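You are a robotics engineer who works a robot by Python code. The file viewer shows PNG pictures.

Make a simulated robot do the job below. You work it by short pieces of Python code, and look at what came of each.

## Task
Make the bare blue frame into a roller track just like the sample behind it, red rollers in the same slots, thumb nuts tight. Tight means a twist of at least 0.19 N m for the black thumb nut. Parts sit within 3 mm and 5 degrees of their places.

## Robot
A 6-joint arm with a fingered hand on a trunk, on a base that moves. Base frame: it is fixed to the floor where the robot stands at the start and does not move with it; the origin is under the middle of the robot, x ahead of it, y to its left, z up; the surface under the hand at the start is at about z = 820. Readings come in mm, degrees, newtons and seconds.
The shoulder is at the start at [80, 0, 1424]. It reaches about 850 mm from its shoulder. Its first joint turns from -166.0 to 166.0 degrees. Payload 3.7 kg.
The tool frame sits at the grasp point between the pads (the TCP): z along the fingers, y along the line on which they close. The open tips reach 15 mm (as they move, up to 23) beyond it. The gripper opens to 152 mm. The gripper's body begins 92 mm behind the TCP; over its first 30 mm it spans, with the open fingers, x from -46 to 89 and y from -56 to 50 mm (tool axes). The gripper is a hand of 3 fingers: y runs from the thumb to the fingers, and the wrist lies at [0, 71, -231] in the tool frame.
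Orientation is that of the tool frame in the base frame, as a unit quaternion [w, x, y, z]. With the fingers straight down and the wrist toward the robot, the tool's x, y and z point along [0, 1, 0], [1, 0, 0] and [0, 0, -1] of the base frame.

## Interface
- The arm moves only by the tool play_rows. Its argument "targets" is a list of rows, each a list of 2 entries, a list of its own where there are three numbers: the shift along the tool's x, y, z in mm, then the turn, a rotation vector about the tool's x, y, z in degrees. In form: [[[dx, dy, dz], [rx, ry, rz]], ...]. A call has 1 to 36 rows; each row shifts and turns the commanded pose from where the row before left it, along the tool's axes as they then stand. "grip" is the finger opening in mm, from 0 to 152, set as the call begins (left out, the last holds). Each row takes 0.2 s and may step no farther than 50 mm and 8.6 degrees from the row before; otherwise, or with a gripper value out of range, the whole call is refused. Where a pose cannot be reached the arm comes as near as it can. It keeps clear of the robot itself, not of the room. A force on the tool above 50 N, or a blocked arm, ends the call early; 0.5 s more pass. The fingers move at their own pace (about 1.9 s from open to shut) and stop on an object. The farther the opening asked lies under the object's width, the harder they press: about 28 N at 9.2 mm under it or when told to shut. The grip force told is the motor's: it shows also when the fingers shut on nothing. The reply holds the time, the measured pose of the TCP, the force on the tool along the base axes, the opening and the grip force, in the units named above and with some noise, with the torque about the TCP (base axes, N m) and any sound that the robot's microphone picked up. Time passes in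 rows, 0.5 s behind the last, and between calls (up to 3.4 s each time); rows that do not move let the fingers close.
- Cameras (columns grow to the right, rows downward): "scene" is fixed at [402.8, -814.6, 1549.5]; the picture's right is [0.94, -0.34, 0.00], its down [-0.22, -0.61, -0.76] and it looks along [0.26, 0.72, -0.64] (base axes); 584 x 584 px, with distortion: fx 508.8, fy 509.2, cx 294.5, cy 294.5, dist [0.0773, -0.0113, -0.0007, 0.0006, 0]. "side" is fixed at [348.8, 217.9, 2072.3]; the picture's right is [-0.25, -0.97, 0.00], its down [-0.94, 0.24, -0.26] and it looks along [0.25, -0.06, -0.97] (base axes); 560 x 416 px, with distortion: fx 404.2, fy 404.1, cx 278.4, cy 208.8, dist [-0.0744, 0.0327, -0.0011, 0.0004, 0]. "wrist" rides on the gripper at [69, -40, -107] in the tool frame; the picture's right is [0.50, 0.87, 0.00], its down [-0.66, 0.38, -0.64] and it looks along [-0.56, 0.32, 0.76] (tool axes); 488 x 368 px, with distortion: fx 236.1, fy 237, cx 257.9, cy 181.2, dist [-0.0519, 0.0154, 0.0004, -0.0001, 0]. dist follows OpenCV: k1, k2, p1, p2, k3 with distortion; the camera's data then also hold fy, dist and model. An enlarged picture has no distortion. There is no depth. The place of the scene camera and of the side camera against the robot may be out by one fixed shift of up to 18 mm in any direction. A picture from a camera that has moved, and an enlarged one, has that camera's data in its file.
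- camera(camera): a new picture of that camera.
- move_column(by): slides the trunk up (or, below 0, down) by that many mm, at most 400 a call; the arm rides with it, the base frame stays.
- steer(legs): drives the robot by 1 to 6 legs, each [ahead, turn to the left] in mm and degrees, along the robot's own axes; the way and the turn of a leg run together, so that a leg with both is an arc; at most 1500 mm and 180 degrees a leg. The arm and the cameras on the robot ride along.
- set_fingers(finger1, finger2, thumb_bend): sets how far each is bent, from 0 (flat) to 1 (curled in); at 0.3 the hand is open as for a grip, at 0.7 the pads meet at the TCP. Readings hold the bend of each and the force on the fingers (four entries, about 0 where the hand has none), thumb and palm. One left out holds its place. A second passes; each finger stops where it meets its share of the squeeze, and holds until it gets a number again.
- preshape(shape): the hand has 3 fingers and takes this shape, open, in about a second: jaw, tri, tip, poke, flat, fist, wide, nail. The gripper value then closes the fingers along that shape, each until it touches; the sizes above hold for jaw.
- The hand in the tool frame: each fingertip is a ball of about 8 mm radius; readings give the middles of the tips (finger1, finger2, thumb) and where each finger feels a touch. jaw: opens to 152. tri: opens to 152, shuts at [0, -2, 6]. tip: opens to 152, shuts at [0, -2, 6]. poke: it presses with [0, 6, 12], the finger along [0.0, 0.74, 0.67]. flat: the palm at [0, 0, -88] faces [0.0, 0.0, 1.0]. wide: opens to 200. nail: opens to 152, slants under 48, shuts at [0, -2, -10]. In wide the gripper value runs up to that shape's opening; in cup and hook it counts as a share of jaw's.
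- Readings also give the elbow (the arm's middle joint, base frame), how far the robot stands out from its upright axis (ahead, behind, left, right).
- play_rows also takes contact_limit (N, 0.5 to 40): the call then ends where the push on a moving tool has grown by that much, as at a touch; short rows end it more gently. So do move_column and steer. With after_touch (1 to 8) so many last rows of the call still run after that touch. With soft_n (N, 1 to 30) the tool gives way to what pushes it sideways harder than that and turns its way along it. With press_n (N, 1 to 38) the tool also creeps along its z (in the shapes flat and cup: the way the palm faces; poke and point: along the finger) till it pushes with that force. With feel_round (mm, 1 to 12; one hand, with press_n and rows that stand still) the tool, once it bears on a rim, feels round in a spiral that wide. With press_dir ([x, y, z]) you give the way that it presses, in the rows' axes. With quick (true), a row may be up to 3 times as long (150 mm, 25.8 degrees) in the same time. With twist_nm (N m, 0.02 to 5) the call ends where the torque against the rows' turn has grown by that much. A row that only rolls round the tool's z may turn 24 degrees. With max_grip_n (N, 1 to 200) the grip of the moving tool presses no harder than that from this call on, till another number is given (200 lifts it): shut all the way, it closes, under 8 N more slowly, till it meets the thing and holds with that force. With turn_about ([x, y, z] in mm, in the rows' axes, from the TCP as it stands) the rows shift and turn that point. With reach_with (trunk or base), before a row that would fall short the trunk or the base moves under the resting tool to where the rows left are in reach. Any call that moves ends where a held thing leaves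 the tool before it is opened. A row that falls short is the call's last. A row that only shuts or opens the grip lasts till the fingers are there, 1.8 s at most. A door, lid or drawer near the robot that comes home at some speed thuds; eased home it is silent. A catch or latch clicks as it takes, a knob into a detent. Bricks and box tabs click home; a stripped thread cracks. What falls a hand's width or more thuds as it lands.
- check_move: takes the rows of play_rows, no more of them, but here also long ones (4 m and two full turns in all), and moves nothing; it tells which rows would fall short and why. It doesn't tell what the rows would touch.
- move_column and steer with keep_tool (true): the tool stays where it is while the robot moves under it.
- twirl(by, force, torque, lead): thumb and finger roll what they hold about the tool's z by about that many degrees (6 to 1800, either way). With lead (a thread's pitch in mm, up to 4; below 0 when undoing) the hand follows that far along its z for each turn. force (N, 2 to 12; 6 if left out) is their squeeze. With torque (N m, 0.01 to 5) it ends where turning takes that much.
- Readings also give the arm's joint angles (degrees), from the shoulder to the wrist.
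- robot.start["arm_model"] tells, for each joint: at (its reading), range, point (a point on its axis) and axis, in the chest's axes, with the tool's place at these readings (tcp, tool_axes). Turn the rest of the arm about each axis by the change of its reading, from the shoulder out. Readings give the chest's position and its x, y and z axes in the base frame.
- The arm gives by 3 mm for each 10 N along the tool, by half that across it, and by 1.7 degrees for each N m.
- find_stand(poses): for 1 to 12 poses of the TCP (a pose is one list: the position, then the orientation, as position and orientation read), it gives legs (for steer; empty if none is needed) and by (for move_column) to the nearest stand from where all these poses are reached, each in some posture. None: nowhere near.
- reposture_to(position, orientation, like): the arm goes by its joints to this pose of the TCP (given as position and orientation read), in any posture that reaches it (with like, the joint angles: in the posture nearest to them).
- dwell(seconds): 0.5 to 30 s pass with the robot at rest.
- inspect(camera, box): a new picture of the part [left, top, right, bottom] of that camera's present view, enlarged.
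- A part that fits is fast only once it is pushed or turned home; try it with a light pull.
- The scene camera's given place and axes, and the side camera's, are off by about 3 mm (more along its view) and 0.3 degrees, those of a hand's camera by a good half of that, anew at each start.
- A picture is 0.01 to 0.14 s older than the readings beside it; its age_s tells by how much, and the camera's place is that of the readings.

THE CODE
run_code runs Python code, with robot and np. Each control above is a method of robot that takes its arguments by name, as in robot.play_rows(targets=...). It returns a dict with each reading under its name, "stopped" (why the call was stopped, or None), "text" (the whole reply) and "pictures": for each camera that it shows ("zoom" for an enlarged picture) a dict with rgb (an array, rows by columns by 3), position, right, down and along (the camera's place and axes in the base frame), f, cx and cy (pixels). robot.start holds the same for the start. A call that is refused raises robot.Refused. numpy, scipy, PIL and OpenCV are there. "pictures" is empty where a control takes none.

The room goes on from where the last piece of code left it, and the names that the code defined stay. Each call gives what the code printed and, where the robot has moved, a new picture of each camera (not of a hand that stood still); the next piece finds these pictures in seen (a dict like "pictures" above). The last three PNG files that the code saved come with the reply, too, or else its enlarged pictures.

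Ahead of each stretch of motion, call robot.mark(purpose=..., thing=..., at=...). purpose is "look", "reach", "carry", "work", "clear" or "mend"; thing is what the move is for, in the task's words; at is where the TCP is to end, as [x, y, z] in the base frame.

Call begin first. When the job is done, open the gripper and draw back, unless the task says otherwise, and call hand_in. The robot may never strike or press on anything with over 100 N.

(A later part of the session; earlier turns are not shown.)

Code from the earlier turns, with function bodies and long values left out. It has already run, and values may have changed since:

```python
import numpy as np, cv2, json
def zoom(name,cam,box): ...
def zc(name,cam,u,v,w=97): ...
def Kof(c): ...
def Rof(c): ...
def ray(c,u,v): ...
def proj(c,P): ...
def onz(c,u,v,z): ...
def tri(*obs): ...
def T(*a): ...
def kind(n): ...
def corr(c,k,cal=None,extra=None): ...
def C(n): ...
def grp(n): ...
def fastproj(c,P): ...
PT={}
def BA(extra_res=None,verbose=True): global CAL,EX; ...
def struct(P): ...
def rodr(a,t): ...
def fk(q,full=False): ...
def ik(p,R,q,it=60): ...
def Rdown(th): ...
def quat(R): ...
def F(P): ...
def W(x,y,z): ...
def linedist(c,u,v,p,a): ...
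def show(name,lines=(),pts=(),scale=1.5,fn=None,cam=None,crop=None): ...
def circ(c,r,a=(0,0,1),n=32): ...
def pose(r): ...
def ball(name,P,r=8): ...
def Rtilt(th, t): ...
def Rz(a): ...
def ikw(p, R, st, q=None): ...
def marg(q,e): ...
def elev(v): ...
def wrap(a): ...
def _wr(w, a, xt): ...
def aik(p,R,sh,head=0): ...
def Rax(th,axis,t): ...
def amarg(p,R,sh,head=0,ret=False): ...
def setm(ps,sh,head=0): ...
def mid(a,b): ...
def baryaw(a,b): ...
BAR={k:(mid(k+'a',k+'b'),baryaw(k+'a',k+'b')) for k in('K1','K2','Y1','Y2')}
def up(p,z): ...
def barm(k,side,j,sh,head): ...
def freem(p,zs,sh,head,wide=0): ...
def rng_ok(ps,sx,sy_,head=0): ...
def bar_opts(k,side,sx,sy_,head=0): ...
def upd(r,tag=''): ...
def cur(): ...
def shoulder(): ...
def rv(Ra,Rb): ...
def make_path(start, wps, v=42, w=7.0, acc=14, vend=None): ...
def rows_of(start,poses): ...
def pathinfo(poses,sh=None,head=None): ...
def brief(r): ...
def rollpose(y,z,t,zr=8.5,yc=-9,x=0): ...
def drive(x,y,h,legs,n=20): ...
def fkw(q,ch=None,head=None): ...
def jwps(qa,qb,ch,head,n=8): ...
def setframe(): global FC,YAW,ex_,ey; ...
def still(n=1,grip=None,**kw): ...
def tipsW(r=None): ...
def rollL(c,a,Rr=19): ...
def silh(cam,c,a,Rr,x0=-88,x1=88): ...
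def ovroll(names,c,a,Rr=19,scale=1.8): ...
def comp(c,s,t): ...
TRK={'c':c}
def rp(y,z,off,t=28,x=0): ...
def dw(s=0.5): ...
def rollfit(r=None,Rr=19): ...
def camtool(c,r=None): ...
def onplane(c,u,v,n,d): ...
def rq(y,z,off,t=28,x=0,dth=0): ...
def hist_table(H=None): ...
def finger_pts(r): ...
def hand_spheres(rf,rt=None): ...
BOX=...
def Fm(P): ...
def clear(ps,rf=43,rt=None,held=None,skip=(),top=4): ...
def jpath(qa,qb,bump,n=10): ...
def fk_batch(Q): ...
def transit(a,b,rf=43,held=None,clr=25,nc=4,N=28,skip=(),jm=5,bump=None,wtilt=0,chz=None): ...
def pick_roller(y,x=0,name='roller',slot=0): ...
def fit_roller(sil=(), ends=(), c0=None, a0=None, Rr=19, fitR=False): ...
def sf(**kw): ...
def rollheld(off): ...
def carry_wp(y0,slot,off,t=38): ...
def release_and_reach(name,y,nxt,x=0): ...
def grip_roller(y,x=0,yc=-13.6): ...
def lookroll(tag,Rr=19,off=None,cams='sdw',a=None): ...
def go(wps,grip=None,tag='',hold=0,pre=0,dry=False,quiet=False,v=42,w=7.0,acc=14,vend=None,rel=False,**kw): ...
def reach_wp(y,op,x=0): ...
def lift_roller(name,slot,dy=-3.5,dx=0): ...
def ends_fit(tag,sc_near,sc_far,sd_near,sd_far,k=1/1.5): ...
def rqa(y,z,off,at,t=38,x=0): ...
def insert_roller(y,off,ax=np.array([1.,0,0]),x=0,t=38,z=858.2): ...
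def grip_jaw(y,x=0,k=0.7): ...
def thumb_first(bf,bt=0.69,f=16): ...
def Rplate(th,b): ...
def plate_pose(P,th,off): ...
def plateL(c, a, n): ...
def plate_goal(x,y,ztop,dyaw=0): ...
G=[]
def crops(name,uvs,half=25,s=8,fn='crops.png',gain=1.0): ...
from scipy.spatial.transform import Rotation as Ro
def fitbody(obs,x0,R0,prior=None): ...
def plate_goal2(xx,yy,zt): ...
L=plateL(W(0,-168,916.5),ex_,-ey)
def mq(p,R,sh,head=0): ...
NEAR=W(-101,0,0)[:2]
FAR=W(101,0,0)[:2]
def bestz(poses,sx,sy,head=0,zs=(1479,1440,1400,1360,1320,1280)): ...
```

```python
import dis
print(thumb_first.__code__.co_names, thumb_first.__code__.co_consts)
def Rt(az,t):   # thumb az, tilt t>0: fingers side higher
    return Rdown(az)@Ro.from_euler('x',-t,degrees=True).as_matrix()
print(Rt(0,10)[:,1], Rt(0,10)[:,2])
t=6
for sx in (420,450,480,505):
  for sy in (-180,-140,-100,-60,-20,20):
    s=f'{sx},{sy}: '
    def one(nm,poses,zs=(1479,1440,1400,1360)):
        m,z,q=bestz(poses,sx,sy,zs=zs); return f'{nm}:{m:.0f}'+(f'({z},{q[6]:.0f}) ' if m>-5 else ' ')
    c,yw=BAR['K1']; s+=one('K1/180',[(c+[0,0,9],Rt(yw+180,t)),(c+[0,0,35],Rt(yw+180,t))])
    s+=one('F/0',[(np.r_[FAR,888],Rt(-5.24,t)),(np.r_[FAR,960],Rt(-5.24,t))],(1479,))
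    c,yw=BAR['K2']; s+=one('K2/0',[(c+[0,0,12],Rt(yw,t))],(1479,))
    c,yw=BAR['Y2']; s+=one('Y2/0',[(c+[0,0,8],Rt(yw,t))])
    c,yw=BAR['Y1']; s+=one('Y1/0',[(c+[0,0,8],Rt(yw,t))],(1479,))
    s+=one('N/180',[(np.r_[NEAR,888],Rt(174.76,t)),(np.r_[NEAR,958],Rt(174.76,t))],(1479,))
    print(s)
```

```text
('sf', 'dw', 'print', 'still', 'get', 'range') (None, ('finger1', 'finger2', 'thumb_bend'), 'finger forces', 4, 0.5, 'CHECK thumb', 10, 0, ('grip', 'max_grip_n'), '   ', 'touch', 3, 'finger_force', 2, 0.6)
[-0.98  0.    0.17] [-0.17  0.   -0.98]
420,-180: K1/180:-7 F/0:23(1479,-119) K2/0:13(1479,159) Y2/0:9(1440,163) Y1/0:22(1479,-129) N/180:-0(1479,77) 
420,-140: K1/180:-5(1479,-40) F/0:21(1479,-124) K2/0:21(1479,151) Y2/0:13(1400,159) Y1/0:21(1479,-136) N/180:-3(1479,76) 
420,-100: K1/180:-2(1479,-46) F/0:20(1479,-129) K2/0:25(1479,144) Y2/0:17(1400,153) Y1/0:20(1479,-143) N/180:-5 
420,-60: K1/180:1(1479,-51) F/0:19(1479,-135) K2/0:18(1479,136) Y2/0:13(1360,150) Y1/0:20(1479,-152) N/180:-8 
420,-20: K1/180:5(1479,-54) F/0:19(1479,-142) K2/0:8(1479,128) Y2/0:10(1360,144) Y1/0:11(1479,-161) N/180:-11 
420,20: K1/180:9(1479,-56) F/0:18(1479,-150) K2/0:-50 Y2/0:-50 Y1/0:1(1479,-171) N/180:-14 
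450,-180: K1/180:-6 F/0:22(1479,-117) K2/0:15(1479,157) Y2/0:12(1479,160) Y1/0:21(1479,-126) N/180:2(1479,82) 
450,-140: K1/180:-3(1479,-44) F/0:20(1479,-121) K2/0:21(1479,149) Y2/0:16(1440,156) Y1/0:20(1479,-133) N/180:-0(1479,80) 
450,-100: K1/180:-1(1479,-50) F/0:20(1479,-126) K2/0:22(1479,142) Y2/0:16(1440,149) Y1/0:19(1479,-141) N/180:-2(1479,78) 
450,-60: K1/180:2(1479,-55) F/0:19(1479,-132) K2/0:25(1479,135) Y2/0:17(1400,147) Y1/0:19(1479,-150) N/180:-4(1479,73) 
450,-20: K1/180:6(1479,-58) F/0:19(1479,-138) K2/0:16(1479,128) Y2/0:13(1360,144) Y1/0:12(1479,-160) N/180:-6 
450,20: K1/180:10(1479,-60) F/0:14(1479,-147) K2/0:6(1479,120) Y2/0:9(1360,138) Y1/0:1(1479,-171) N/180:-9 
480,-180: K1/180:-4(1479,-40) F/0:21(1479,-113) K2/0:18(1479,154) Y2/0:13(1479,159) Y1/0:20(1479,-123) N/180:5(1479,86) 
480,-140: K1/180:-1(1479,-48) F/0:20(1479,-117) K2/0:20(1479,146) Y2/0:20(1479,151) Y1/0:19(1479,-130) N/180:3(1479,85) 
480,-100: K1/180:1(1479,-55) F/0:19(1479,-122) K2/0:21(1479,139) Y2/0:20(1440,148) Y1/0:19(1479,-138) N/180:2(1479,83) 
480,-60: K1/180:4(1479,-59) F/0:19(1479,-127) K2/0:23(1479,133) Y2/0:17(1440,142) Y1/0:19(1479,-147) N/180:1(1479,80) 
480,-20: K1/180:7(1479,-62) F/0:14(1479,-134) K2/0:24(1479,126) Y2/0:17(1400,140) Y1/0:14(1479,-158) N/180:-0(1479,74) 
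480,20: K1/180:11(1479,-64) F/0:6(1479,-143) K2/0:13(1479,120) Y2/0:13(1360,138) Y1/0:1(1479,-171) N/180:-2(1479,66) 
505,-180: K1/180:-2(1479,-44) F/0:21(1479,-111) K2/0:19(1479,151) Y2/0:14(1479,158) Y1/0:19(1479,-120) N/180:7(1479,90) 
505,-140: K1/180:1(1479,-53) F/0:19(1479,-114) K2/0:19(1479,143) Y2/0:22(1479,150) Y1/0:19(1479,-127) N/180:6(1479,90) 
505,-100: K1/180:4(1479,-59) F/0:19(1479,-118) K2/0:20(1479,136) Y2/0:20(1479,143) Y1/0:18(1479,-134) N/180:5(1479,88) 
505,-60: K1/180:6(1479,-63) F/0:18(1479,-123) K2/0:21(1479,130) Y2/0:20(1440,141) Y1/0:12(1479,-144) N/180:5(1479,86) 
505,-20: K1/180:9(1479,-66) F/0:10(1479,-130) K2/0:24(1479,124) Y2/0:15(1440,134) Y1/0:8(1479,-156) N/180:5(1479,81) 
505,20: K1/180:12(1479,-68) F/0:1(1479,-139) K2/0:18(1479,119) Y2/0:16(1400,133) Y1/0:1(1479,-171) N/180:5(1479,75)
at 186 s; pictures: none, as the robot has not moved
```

```python
ST_={k:np.array(PT[k+'t'][:2]) for k in 'ABCD'}
print({k:np.round(v,1) for k,v in PT.items() if k[0] in 'SN'})
for sh2 in [(480,-100),(505,-80),(505,-120),(525,-90)]:
    print(sh2)
    for nm,xy,zs in [(k,ST_[k],(900,960)) for k in 'ABCD']+[(k,np.array(PT[k][:2]),(835,870)) for k in ['S1','S2','S3','S4','N1','N2','N3','N4']]:
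        s=f'  {nm}: '
        for az in range(-180,180,20):
            ms=[mq(np.r_[xy,z],Rdown(az-5),(*sh2,1479),-5) for z in zs]
            m=min(a[0] for a in ms)
            s+=(f'{az-5}:{m:.0f}({ms[0][1][6]:.0f}) ' if m>2 else '')
        print(s)
```

```text
{'N1': array([ 507.3, -138.9,  834.5]), 'N2': array([ 749.3, -281.8,  834.4]), 'N3': array([ 843.7, -186.5,  834.4]), 'N4': array([ 489.7, -458.8,  834.4]), 'S1': array([ 725.9, -348.9,  846.5]), 'S2': array([ 727.7, -451.5,  846.5]), 'S3': array([ 684.7, -483. ,  846.5]), 'S4': array([ 824.6, -492.3,  846.5]), 'SmA': array([815. , -65.6, 982. ]), 'SmB': array([1016.1,  -84.2,  981.6]), 'Smscr': array([ 912.3, -111.8,  877.6])}
(480, -100)
  A: 35:3(-62) 75:7(-55) 
  B: -65:6(-88) -45:4(-103) 95:3(85) 
  C: -45:7(-67) -25:17(-85) -5:26(-103) 15:25(-123) 35:20(-148) 75:14(155) 95:24(129) 115:26(108) 135:20(90) 155:10(72) 
  D: -185:8(82) -5:9(-82) 15:18(-99) 35:20(-118) 55:21(-139) 75:4(-166) 95:5(165) 115:21(138) 135:22(117) 155:19(99) 
  S1: -165:6(-50) -145:15(-66) -125:21(-82) -105:20(-99) -85:20(-119) -65:19(-146) -25:19(145) -5:20(118) 15:20(98) 35:21(81) 55:15(66) 75:6(49) 
  S2: -145:3(-66) -125:11(-85) -105:19(-105) -85:23(-129) -65:9(-161) -45:8(162) -25:23(130) -5:19(105) 15:12(86) 35:3(66) 
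  S3: -145:4(-72) -125:13(-92) -105:20(-113) -85:23(-139) -45:19(149) -25:22(120) -5:15(98) 15:7(78) 
  S4: 
  N1: -65:4(-18) -45:4(18) -25:3(36) -5:8(40) 15:5(38) 
  N2: -145:8(-58) -125:18(-73) -105:20(-89) -85:19(-107) -65:19(-129) -45:10(-160) -25:7(163) -5:19(132) 15:19(109) 35:20(91) 55:19(75) 75:9(59) 
  N3: -145:5(-38) -125:12(-55) -105:21(-71) -85:22(-88) -65:21(-106) -45:20(-129) -25:11(-159) -5:6(165) 15:20(133) 35:21(109) 55:22(91) 75:23(74) 95:13(58) 115:6(41) 
  N4: -185:17(-68) -165:22(-84) -145:20(-102) -125:20(-123) -105:18(-151) -65:20(140) -45:20(115) -25:21(95) -5:22(79) 15:14(63) 35:6(46) 155:8(-52) 
(505, -80)
  A: 
  B: 
  C: -45:3(-69) -25:13(-86) -5:24(-104) 15:22(-123) 35:21(-146) 75:12(157) 95:22(132) 115:23(111) 135:18(93) 155:7(76) 
  D: -185:9(86) -5:5(-80) 15:16(-97) 35:19(-114) 55:20(-135) 75:8(-161) 115:20(143) 135:20(121) 155:20(102) 
  S1: -165:8(-54) -145:18(-70) -125:21(-86) -105:20(-104) -85:19(-125) -65:15(-154) -25:19(137) -5:20(112) 15:20(94) 35:22(77) 55:12(61) 75:4(45) 
  S2: -145:3(-69) -125:12(-89) -105:20(-109) -85:23(-135) -45:15(154) -25:23(124) -5:17(101) 15:9(81) 
  S3: -145:4(-74) -125:12(-95) -105:19(-117) -85:22(-145) -45:23(142) -25:19(114) -5:11(93) 15:3(72) 
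  S4: 
  N1: -85:5(13) -25:11(48) -5:5(42) 
  N2: -145:10(-62) -125:20(-78) -105:19(-94) -85:19(-112) -65:19(-136) -25:16(153) -5:19(124) 15:19(103) 35:20(86) 55:15(71) 75:6(55) 
  N3: -145:4(-43) -125:12(-60) -105:22(-76) -85:21(-92) -65:20(-110) -45:19(-134) -25:4(-166) -5:12(158) 15:20(128) 35:20(106) 55:21(88) 75:19(72) 95:10(56) 115:3(39) 
  N4: -185:19(-70) -165:22(-87) -145:21(-105) -125:20(-127) -105:12(-157) -85:4(167) -65:20(134) -45:21(110) -25:20(92) -5:19(75) 15:13(58) 35:6(41) 135:5(-37) 155:11(-54) 
(505, -120)
  A: 35:2(-68) 55:3(-78) 75:3(-90) 95:9(-128) 115:9(111) 
  B: -45:5(-96) 
  C: -185:4(57) -45:6(-63) -25:16(-81) -5:26(-99) 15:25(-119) 35:24(-142) 75:9(160) 95:24(134) 115:26(112) 135:22(93) 155:12(75) 
  D: -185:12(84) -5:8(-78) 15:15(-95) 35:17(-114) 55:20(-135) 75:9(-161) 115:21(143) 135:22(120) 155:23(101) 
  S1: -165:4(-52) -145:13(-67) -125:20(-83) -105:19(-99) -85:19(-119) -65:19(-146) -25:19(143) -5:19(117) 15:19(98) 35:20(81) 55:12(66) 75:3(50) 
  S2: -165:6(-54) -145:14(-72) -125:22(-89) -105:22(-108) -85:21(-132) -65:6(-164) -45:10(160) -25:21(129) -5:22(106) 15:21(87) 35:13(70) 55:5(52) 
  S3: -165:7(-60) -145:15(-78) -125:23(-96) -105:22(-116) -85:21(-143) -45:21(147) -25:22(119) -5:23(98) 15:16(80) 35:8(63) 
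  S4: -85:3(-112) -65:7(-146) -25:6(130) 
  N1: 
  N2: -145:6(-58) -125:16(-73) -105:19(-88) -85:19(-105) -65:17(-127) -45:12(-158) -25:7(164) -5:17(131) 15:19(108) 35:19(91) 55:18(75) 75:7(60) 
  N3: -125:8(-55) -105:18(-71) -85:21(-87) -65:20(-104) -45:19(-126) -25:14(-155) -5:2(169) 15:19(136) 35:20(112) 55:20(93) 75:21(77) 95:12(61) 115:4(45) 
  N4: -185:18(-72) -165:20(-88) -145:20(-106) -125:19(-127) -105:12(-157) -85:4(166) -65:19(134) -45:20(110) -25:20(92) -5:20(76) 15:10(60) 35:2(44) 155:8(-56) 
(525, -90)
  A: 75:3(-63) 95:9(-67) 115:8(-64) 
  B: 
  C: -25:12(-84) -5:23(-101) 15:22(-120) 35:21(-142) 75:8(161) 95:22(135) 115:23(114) 135:19(96) 155:9(79) 
  D: -185:11(88) -5:4(-78) 15:14(-94) 35:17(-111) 55:20(-132) 75:12(-157) 115:20(147) 135:21(124) 155:22(105) 
  S1: -165:7(-56) -145:17(-72) -125:20(-88) -105:19(-105) -85:19(-127) -65:13(-157) -45:4(167) -25:19(134) -5:19(111) 15:20(92) 35:20(76) 55:10(61) 
  S2: -165:2(-56) -145:11(-74) -125:19(-92) -105:23(-113) -85:22(-138) -45:17(152) -25:22(123) -5:23(101) 15:14(82) 35:6(64) 
  S3: -145:10(-80) -125:19(-98) -105:23(-120) -85:19(-149) -45:22(140) -25:23(114) -5:16(93) 15:8(74) 
  S4: -65:4(-152) -45:4(160) 
  N1: -105:4(13) -85:11(40) -25:2(38) 
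  N2: -145:9(-63) -125:20(-78) -105:19(-94) -85:19(-112) -65:17(-137) -25:16(151) -5:19(122) 15:19(102) 35:19(85) 55:14(70) 75:4(55) 
  N3: -125:10(-60) -105:20(-76) -85:20(-92) -65:19(-110) -45:19(-133) -25:5(-165) -5:11(158) 15:19(128) 35:19(106) 55:20(89) 75:18(73) 95:8(57) 
  N4: -185:22(-73) -165:22(-90) -145:21(-108) -125:20(-131) -105:7(-163) -85:9(161) -65:20(130) -45:20(107) -25:18(89) -5:16(73) 15:12(56) 35:5(40) 135:5(-40) 155:13(-57)
at 186 s; pictures: none, as the robot has not moved
```

```python
def rollrange(xy,zs,sh,head=-5,mm=3):
    azs=np.arange(-180,180,10); ok=[];q6=[]
    for az in azs:
        ms=[mq(np.r_[xy,z],Rdown(az),sh,head) for z in zs]
        m=min(a[0] for a in ms); ok.append(m>mm); q6.append(ms[0][1][6] if ms[0][1] is not None else 0)
    best=(0,0,0); n=len(azs); out=[]
    for i in range(n):
        if ok[i] and not(ok[i-1] and abs(q6[i]-q6[i-1])<60):
            j=i
            while j-i<n-1 and ok[(j+1)%n] and abs(q6[(j+1)%n]-q6[j%n])<60: j+=1
            out.append((int(azs[i]),int(azs[i]+10*(j-i)),'+' if q6[i]>0 else '-'))
    return out
for sh2 in [(400,-190),(370,-130),(320,-130),(280,-100),(370,-60),(300,0)]:
    print(sh2)
    for nm,xy,zs in [(k,ST_[k],(925,955)) for k in 'ABCD']+[(k,np.array(PT[k][:2]),(835,860)) for k in ['S1','S2','S3','S4','N1','N2','N3','N4']]:
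        print('   ',nm,[(z,rollrange(xy,zs,(*sh2,z))) for z in (1479,1400)])
```

```text
(400, -190)
    A [(1479, [(-20, 50, '-'), (140, 140, '+')]), (1400, [])]
    B [(1479, [(-60, 10, '-'), (40, 110, '+')]), (1400, [(-40, 10, '-'), (40, 90, '+')])]
    C [(1479, [(30, 40, '-'), (70, 80, '+')]), (1400, [(-10, 40, '-'), (70, 120, '+')])]
    D [(1479, [(-10, 60, '-'), (90, 160, '+')]), (1400, [(-20, 60, '-'), (90, 170, '+')])]
    S1 [(1479, [(-170, -40, '-'), (-10, 120, '+')]), (1400, [(-120, -40, '-'), (-10, 70, '+')])]
    S2 [(1479, [(-130, -50, '-'), (-30, 50, '+')]), (1400, [(-150, -50, '-'), (-30, 70, '+')])]
    S3 [(1479, [(-150, -60, '-'), (-30, 60, '+')]), (1400, [(-150, -60, '-'), (-30, 60, '+')])]
    S4 [(1479, []), (1400, [(-100, -50, '-'), (-20, 30, '+')])]
    N1 [(1479, [(-80, -20, '-')]), (1400, [(-50, -10, '-')])]
    N2 [(1479, [(-150, -30, '-'), (0, 130, '+')]), (1400, [(-110, -30, '-'), (0, 80, '+')])]
    N3 [(1479, [(-70, -10, '-'), (10, 70, '+')]), (1400, [(-120, -10, '-'), (10, 120, '+')])]
    N4 [(1479, [(-60, 40, '+'), (170, 280, '-')]), (1400, [(-160, -80, '-'), (-60, 20, '+')])]
(370, -130)
    A [(1479, [(-40, 10, '-')]), (1400, [])]
    B [(1479, [(-70, 0, '-'), (30, 100, '+')]), (1400, [(-50, 0, '-'), (30, 80, '+')])]
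    C [(1479, [(-10, 40, '-'), (60, 110, '+')]), (1400, [(-40, 30, '-'), (60, 140, '+')])]
    D [(1479, [(-40, 60, '-'), (80, 180, '+')]), (1400, [(-10, 60, '-'), (90, 160, '+')])]
    S1 [(1479, [(-130, -40, '-'), (-20, 60, '+')]), (1400, [(-140, -40, '-'), (-20, 80, '+')])]
    S2 [(1479, [(-80, -50, '-'), (-30, 0, '+')]), (1400, [(-140, -60, '-'), (-30, 50, '+')])]
    S3 [(1479, [(-100, -60, '-'), (-40, 0, '+')]), (1400, [(-150, -60, '-'), (-40, 50, '+')])]
    S4 [(1479, []), (1400, [])]
    N1 [(1479, []), (1400, [])]
    N2 [(1479, [(-120, -30, '-'), (-10, 80, '+')]), (1400, [(-130, -40, '-'), (-10, 80, '+')])]
    N3 [(1479, [(-50, -20, '-'), (0, 40, '+')]), (1400, [(-110, -20, '-'), (10, 90, '+')])]
    N4 [(1479, [(-60, 60, '+'), (160, 280, '-')]), (1400, [(-160, -80, '-'), (-60, 20, '+')])]
(320, -130)
    A [(1479, [(-50, -20, '-')]), (1400, [(-30, -20, '-')])]
    B [(1479, [(-80, 0, '-'), (30, 110, '+')]), (1400, [(-60, 0, '-'), (30, 80, '+')])]
    C [(1479, [(20, 30, '-'), (60, 70, '+')]), (1400, [(-20, 30, '-'), (60, 110, '+')])]
    D [(1479, [(-50, 50, '-'), (80, 180, '+')]), (1400, [(-20, 50, '-'), (80, 150, '+')])]
    S1 [(1479, [(-90, -40, '-'), (-20, 30, '+')]), (1400, [(-140, -40, '-'), (-20, 80, '+')])]
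    S2 [(1479, []), (1400, [(-100, -50, '-'), (-30, 30, '+')])]
    S3 [(1479, []), (1400, [(-120, -60, '-'), (-30, 30, '+')])]
    S4 [(1479, []), (1400, [])]
    N1 [(1479, [(-110, -90, '-'), (80, 110, '+')]), (1400, [])]
    N2 [(1479, [(-80, -30, '-'), (-10, 40, '+')]), (1400, [(-140, -30, '-'), (-10, 100, '+')])]
    N3 [(1479, []), (1400, [(-60, -20, '-'), (10, 50, '+')])]
    N4 [(1479, [(-50, 90, '+'), (150, 290, '-')]), (1400, [(-160, -80, '-'), (-50, 40, '+')])]
(280, -100)
    A [(1479, [(-60, -40, '-'), (90, 100, '+')]), (1400, [(-40, -30, '-'), (70, 70, '+')])]
    B [(1479, [(-90, -10, '-'), (20, 110, '+')]), (1400, [(-70, -10, '-'), (20, 80, '+')])]
    C [(1479, []), (1400, [(-20, 30, '-'), (50, 100, '+')])]
    D [(1479, [(-60, 50, '-'), (70, 180, '+')]), (1400, [(-30, 40, '-'), (70, 150, '+')])]
    S1 [(1479, []), (1400, [(-100, -40, '-'), (-20, 40, '+')])]
    S2 [(1479, []), (1400, [])]
    S3 [(1479, []), (1400, [(-70, -60, '-'), (-30, -20, '+')])]
    S4 [(1479, []), (1400, [])]
    N1 [(1479, [(-120, -60, '-'), (40, 100, '+')]), (1400, [(-90, -70, '-'), (50, 70, '+')])]
    N2 [(1479, [(-30, -30, '-'), (-10, -10, '+')]), (1400, [(-100, -30, '-'), (-10, 60, '+')])]
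    N3 [(1479, []), (1400, [])]
    N4 [(1479, [(-160, -70, '-'), (-50, 40, '+')]), (1400, [(-170, -70, '-'), (-50, 50, '+')])]
(370, -60)
    A [(1479, []), (1400, [])]
    B [(1479, [(-90, -10, '-'), (10, 90, '+')]), (1400, [(-60, -10, '-'), (20, 70, '+')])]
    C [(1479, [(-60, 30, '-'), (60, 140, '+')]), (1400, [(-50, 30, '-'), (60, 140, '+')])]
    D [(1479, [(-30, 50, '-'), (80, 160, '+')]), (1400, [(-10, 50, '-'), (80, 140, '+')])]
    S1 [(1479, [(-100, -50, '-'), (-30, 20, '+')]), (1400, [(-150, -50, '-'), (-30, 80, '+')])]
    S2 [(1479, []), (1400, [(-100, -60, '-'), (-40, 10, '+')])]
    S3 [(1479, []), (1400, [(-110, -70, '-'), (-40, 0, '+')])]
    S4 [(1479, []), (1400, [])]
    N1 [(1479, [(-140, -140, '-'), (50, 80, '+')]), (1400, [(50, 50, '+')])]
    N2 [(1479, [(-110, -40, '-'), (-20, 50, '+')]), (1400, [(-150, -40, '-'), (-20, 90, '+')])]
    N3 [(1479, [(-50, -30, '-'), (0, 20, '+')]), (1400, [(-100, -30, '-'), (0, 70, '+')])]
    N4 [(1479, [(-170, -80, '-'), (-60, 20, '+')]), (1400, [(-180, -90, '-'), (-60, 30, '+')])]
(300, 0)
    A [(1479, [(70, 70, '+')]), (1400, [])]
    B [(1479, [(-100, -20, '-'), (10, 90, '+')]), (1400, [(-80, -20, '-'), (10, 70, '+')])]
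    C [(1479, [(-50, 20, '-'), (50, 120, '+')]), (1400, [(-70, 20, '-'), (50, 130, '+')])]
    D [(1479, [(-40, 40, '-'), (70, 150, '+')]), (1400, [(-20, 40, '-'), (70, 120, '+')])]
    S1 [(1479, []), (1400, [(-70, -50, '-'), (-30, 0, '+')])]
    S2 [(1479, []), (1400, [])]
    S3 [(1479, []), (1400, [])]
    S4 [(1479, []), (1400, [])]
    N1 [(1479, [(-150, -70, '-'), (-20, 80, '+')]), (1400, [(-120, -70, '-'), (-10, 50, '+')])]
    N2 [(1479, []), (1400, [(-90, -40, '-'), (-20, 20, '+')])]
    N3 [(1479, []), (1400, [])]
    N4 [(1479, [(-90, -80, '-'), (-60, -50, '+')]), (1400, [(-150, -80, '-'), (-50, 10, '+')])]
at 186 s; pictures: none, as the robot has not moved
```

```python
zc('sc_k1','scene',355,480,40); zc('sc_k2','scene',452,462,40); zc('sc_y2','scene',510,447,40)
ims=[np.array(C(n)['rgb']) for n in ('sc_k1','sc_k2','sc_y2')]
def barL(c,yaw,w,t,L=354,Rm=None):
    Rm=Rz(yaw) if Rm is None else Rm
    out=[]
    for z in (0,-t):
        out.append(np.array([c+Rm@np.array(q) for q in [(-w/2,-L/2,z),(w/2,-L/2,z),(w/2,L/2,z),(-w/2,L/2,z),(-w/2,-L/2,z)]]))
    for s in (-165,165): out.append(np.array(circ(c+Rm@np.array([0,s,0]),4,Rm[:,2])))
    return out
print(Rz(90))
LL=barL(*BAR['K1'],18,8,360)+barL(*BAR['K2'],18,8,360)+barL(*BAR['Y2'],24,12,360)
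for n in ('sc_k1','sc_k2','sc_y2'): show(n,lines=LL,scale=1.2)
```

```text
[[ 0. -1.  0.]
 [ 1.  0.  0.]
 [ 0.  0.  1.]]
at 186 s; pictures: ov_sc_k1.png, ov_sc_k2.png, ov_sc_y2.png
```

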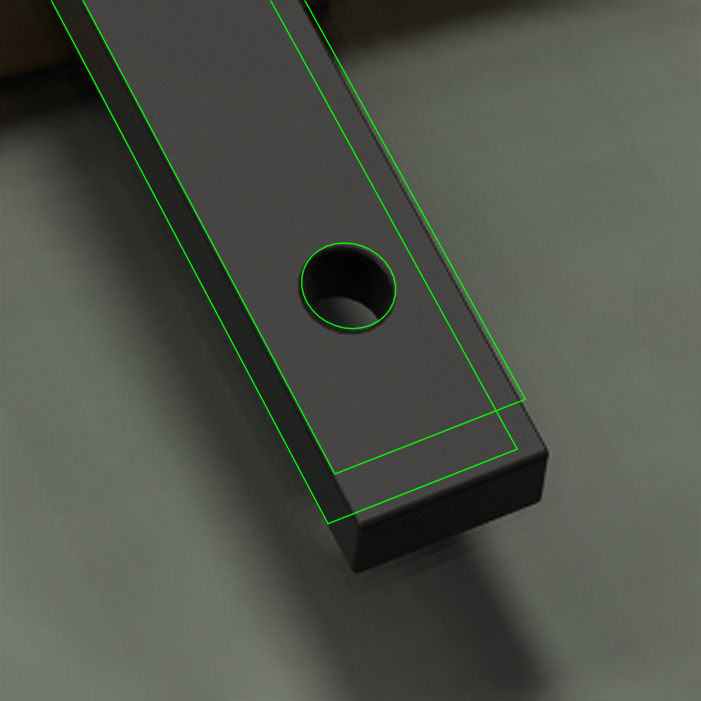

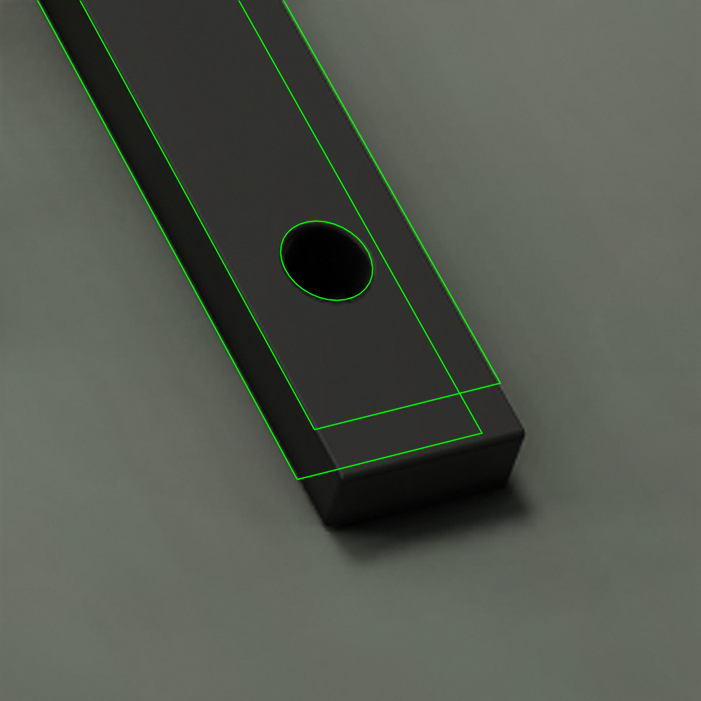

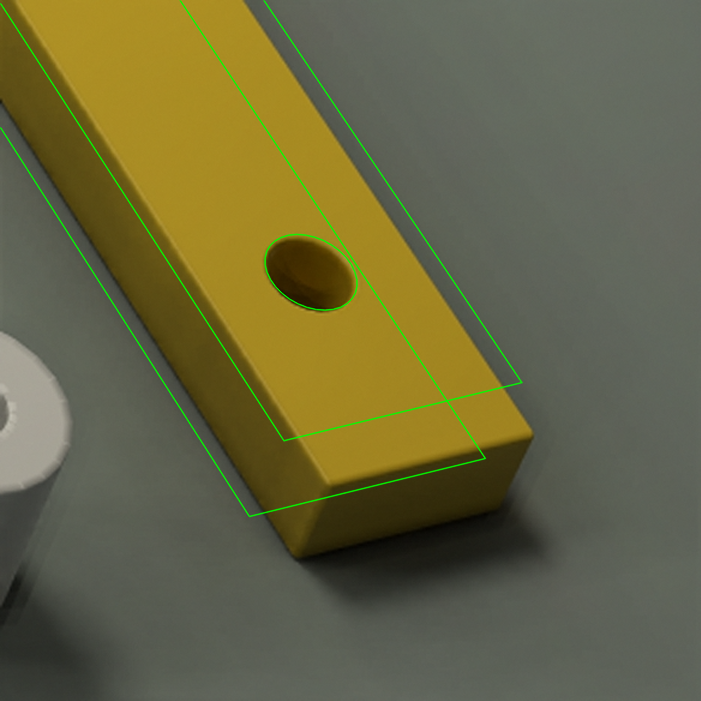

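```python
BOX['plate']=([-89,-173,820],[90,-163,918])
shD=np.array([500,-88,1477.]); hD=10
c,yw=BAR['K1']
for z in (850,870,900,930,960,985):
    print(z,[(az,t_,round(mq(np.r_[c[:2],z],Rt(az,t_),shD,hD)[0])) for az in (-178,-165,-150,-130,-110) for t_ in (6,)])
print(mq(np.r_[c[:2],975],Rt(-125,10),shD,hD))
for hh,bx,by in [(10,421,-102)]:
    print([np.round(Rz(hh)[:2,:2]@np.array(q)+[bx,by]) for q in [(-60,122),(-60,-122),(80,0)]], np.hypot(bx-470,by+455))
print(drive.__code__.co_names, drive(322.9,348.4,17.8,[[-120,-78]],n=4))
```

```text
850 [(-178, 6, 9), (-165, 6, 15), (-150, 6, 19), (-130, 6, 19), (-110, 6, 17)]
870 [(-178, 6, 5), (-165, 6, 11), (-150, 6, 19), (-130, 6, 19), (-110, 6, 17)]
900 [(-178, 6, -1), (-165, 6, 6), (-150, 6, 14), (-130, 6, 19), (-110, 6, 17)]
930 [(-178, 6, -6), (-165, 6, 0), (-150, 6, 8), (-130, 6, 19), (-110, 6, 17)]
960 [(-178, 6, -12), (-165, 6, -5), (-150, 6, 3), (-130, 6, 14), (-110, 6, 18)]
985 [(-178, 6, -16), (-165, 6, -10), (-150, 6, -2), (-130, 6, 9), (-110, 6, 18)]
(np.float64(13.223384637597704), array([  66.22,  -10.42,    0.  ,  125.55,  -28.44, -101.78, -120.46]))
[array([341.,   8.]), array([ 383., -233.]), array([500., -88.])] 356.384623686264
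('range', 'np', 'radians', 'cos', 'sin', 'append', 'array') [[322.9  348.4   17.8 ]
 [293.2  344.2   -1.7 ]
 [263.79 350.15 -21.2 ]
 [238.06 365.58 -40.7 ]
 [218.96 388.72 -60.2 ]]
at 186 s; pictures: none, as the robot has not moved
```

```python
sh1,h1=shoulder()
shD=np.array([500,-88,1477.]); hD=5
pre=np.r_[c[:2],975.]; Rpre=Rt(-128,10)
ptr=np.r_[sh1[:2]+Rz(h1-hD)[:2,:2]@(pre[:2]-shD[:2]),975]; Rtr=Rz(h1-hD)@Rpre
print(ptr,mq(ptr,Rtr,sh1,h1))
pc,Rc=TRK['c']
wp=[(pc+[0,0,48],Rc,25),((pc+ptr)/2*[1,1,0]+[0,0,975],Rt(-105,5),60),(ptr,Rtr)]
ps=go(wp,dry=True); print(clear(ps[2:],rf=32))
robot.mark(purpose='clear',thing='orange end plate',at=[round(float(v),1) for v in ptr])
r=go(wp,grip=48,pre=1)
```

```text
[550.56 190.9  975.  ] (np.float64(11.466404894131756), array([  61.08,  -10.07,    0.  ,  125.64,  -29.27, -103.53, -118.14]))
n=9 margin 11.5 at row 8 q=[  61.  -10.    0.  126.  -29. -104. -118.] maxstep 9
every row is in reach
fingertips at the last pose, as now bent (base frame): [[546.0, 198.0, 971.0], [557.0, 193.0, 973.0], [544.0, 179.0, 966.0]]
[('plate', (27.7, 0, 35)), ('rollers', (67.4, 0, 23)), ('studD', (74.2, 6, 9)), ('studA', (76.8, 0, 9))]
t 189.2 stop None | p [548.1 191.5 974. ] F() [-60.28  66.49 974.  ] thumb az -115.41 z [0.0722, 0.1573, -0.9849] | force [-0.4, -0.5, -0.4] M [0.01, 0.01, 0.03] | w 48.2 gf 0.0 [0.0, 0.0, 0.0, 0.0, 0.0, 0.0] tips [[27.3, 16.4, 5.9], [-27.1, 15.4, 6.1], [-0.1, -33.1, 5.6]] q [61.3, -10.7, 0.0, 125.8, -29.4, -103.0, -118.1] chest [322.5, 349.0, 1475.2]
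   n 10 stop None err [-2.46  0.6  -1.  ] rot err [ 0.02  0.13 -0.12] | vs cmd [-2.46  0.6  -1.  ]
at 189 s; pictures: scene, wrist, side
```

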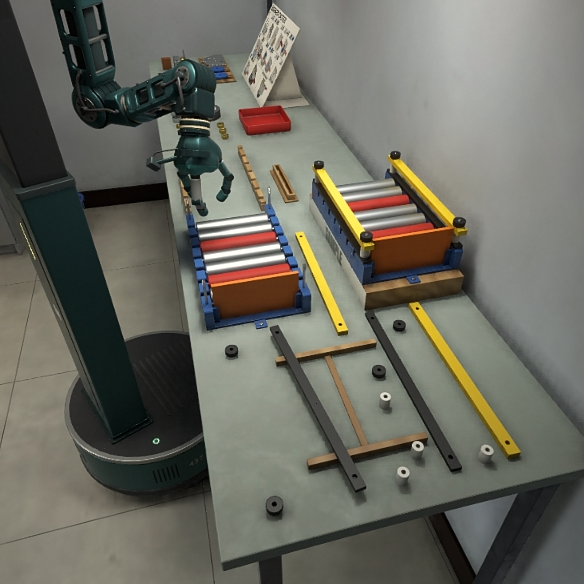

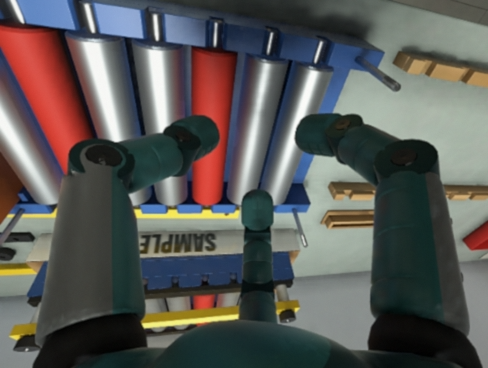

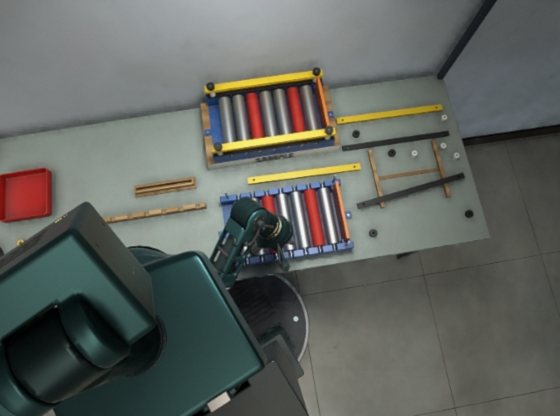

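```python
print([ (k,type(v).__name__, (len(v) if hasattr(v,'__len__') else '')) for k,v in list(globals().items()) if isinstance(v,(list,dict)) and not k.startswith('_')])
dis.dis(thumb_first)
zc('sc_pl8','scene',256,290,120)
show('sc_pl8',lines=list(L)+G,scale=1.5)
```

```text
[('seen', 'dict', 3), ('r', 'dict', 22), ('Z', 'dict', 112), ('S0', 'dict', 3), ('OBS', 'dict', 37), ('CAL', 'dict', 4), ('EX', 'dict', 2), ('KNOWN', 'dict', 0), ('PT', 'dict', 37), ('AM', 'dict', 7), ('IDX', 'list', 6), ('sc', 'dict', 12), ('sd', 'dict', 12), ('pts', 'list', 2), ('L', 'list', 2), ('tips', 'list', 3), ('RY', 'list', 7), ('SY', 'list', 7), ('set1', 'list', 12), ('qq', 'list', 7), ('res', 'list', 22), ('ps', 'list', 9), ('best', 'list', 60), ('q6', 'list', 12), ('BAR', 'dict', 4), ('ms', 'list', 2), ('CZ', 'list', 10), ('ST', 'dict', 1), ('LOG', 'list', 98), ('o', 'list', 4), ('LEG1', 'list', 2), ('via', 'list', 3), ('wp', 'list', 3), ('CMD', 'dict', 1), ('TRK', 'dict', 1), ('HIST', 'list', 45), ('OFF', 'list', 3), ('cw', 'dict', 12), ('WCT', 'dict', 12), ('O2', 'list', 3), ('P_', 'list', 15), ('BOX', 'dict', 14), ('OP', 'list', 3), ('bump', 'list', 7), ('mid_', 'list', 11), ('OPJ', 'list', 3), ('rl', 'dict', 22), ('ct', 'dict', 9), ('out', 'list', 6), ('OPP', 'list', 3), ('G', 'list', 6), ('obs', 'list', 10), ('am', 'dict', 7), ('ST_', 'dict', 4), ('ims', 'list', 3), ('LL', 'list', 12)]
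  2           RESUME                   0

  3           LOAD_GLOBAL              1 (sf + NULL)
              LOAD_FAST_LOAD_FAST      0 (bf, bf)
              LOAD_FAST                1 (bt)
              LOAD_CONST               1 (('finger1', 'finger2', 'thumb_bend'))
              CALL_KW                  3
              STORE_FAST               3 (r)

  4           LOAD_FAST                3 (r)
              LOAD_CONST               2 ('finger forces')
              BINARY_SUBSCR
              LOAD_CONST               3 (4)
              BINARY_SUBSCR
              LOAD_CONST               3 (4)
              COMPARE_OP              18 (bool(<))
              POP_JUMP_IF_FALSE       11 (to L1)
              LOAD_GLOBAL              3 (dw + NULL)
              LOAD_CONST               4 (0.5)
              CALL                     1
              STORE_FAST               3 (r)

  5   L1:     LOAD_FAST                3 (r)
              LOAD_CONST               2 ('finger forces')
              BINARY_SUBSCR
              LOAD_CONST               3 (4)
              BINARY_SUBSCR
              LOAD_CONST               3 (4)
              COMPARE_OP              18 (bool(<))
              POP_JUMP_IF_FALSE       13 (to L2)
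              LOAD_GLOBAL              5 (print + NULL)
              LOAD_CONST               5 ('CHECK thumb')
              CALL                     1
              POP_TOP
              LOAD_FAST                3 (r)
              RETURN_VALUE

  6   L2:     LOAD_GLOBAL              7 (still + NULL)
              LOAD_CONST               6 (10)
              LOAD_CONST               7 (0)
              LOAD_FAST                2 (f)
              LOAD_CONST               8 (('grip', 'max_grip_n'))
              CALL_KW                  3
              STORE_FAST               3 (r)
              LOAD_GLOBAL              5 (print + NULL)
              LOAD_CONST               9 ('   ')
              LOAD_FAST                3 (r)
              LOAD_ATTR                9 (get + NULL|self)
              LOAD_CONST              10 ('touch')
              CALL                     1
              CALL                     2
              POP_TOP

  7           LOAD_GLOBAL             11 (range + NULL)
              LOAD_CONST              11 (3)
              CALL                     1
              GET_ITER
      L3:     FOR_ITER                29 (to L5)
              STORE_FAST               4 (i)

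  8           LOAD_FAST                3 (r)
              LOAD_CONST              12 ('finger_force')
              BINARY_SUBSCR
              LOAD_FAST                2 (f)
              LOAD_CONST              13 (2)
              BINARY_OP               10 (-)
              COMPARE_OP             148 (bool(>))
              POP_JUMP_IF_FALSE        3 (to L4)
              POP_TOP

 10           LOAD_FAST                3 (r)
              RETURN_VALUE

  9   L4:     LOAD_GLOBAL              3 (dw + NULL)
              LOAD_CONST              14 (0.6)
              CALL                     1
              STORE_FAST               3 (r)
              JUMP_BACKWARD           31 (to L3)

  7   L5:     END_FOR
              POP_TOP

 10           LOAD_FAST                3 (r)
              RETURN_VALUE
at 189 s; pictures: ov_sc_pl8.png
```

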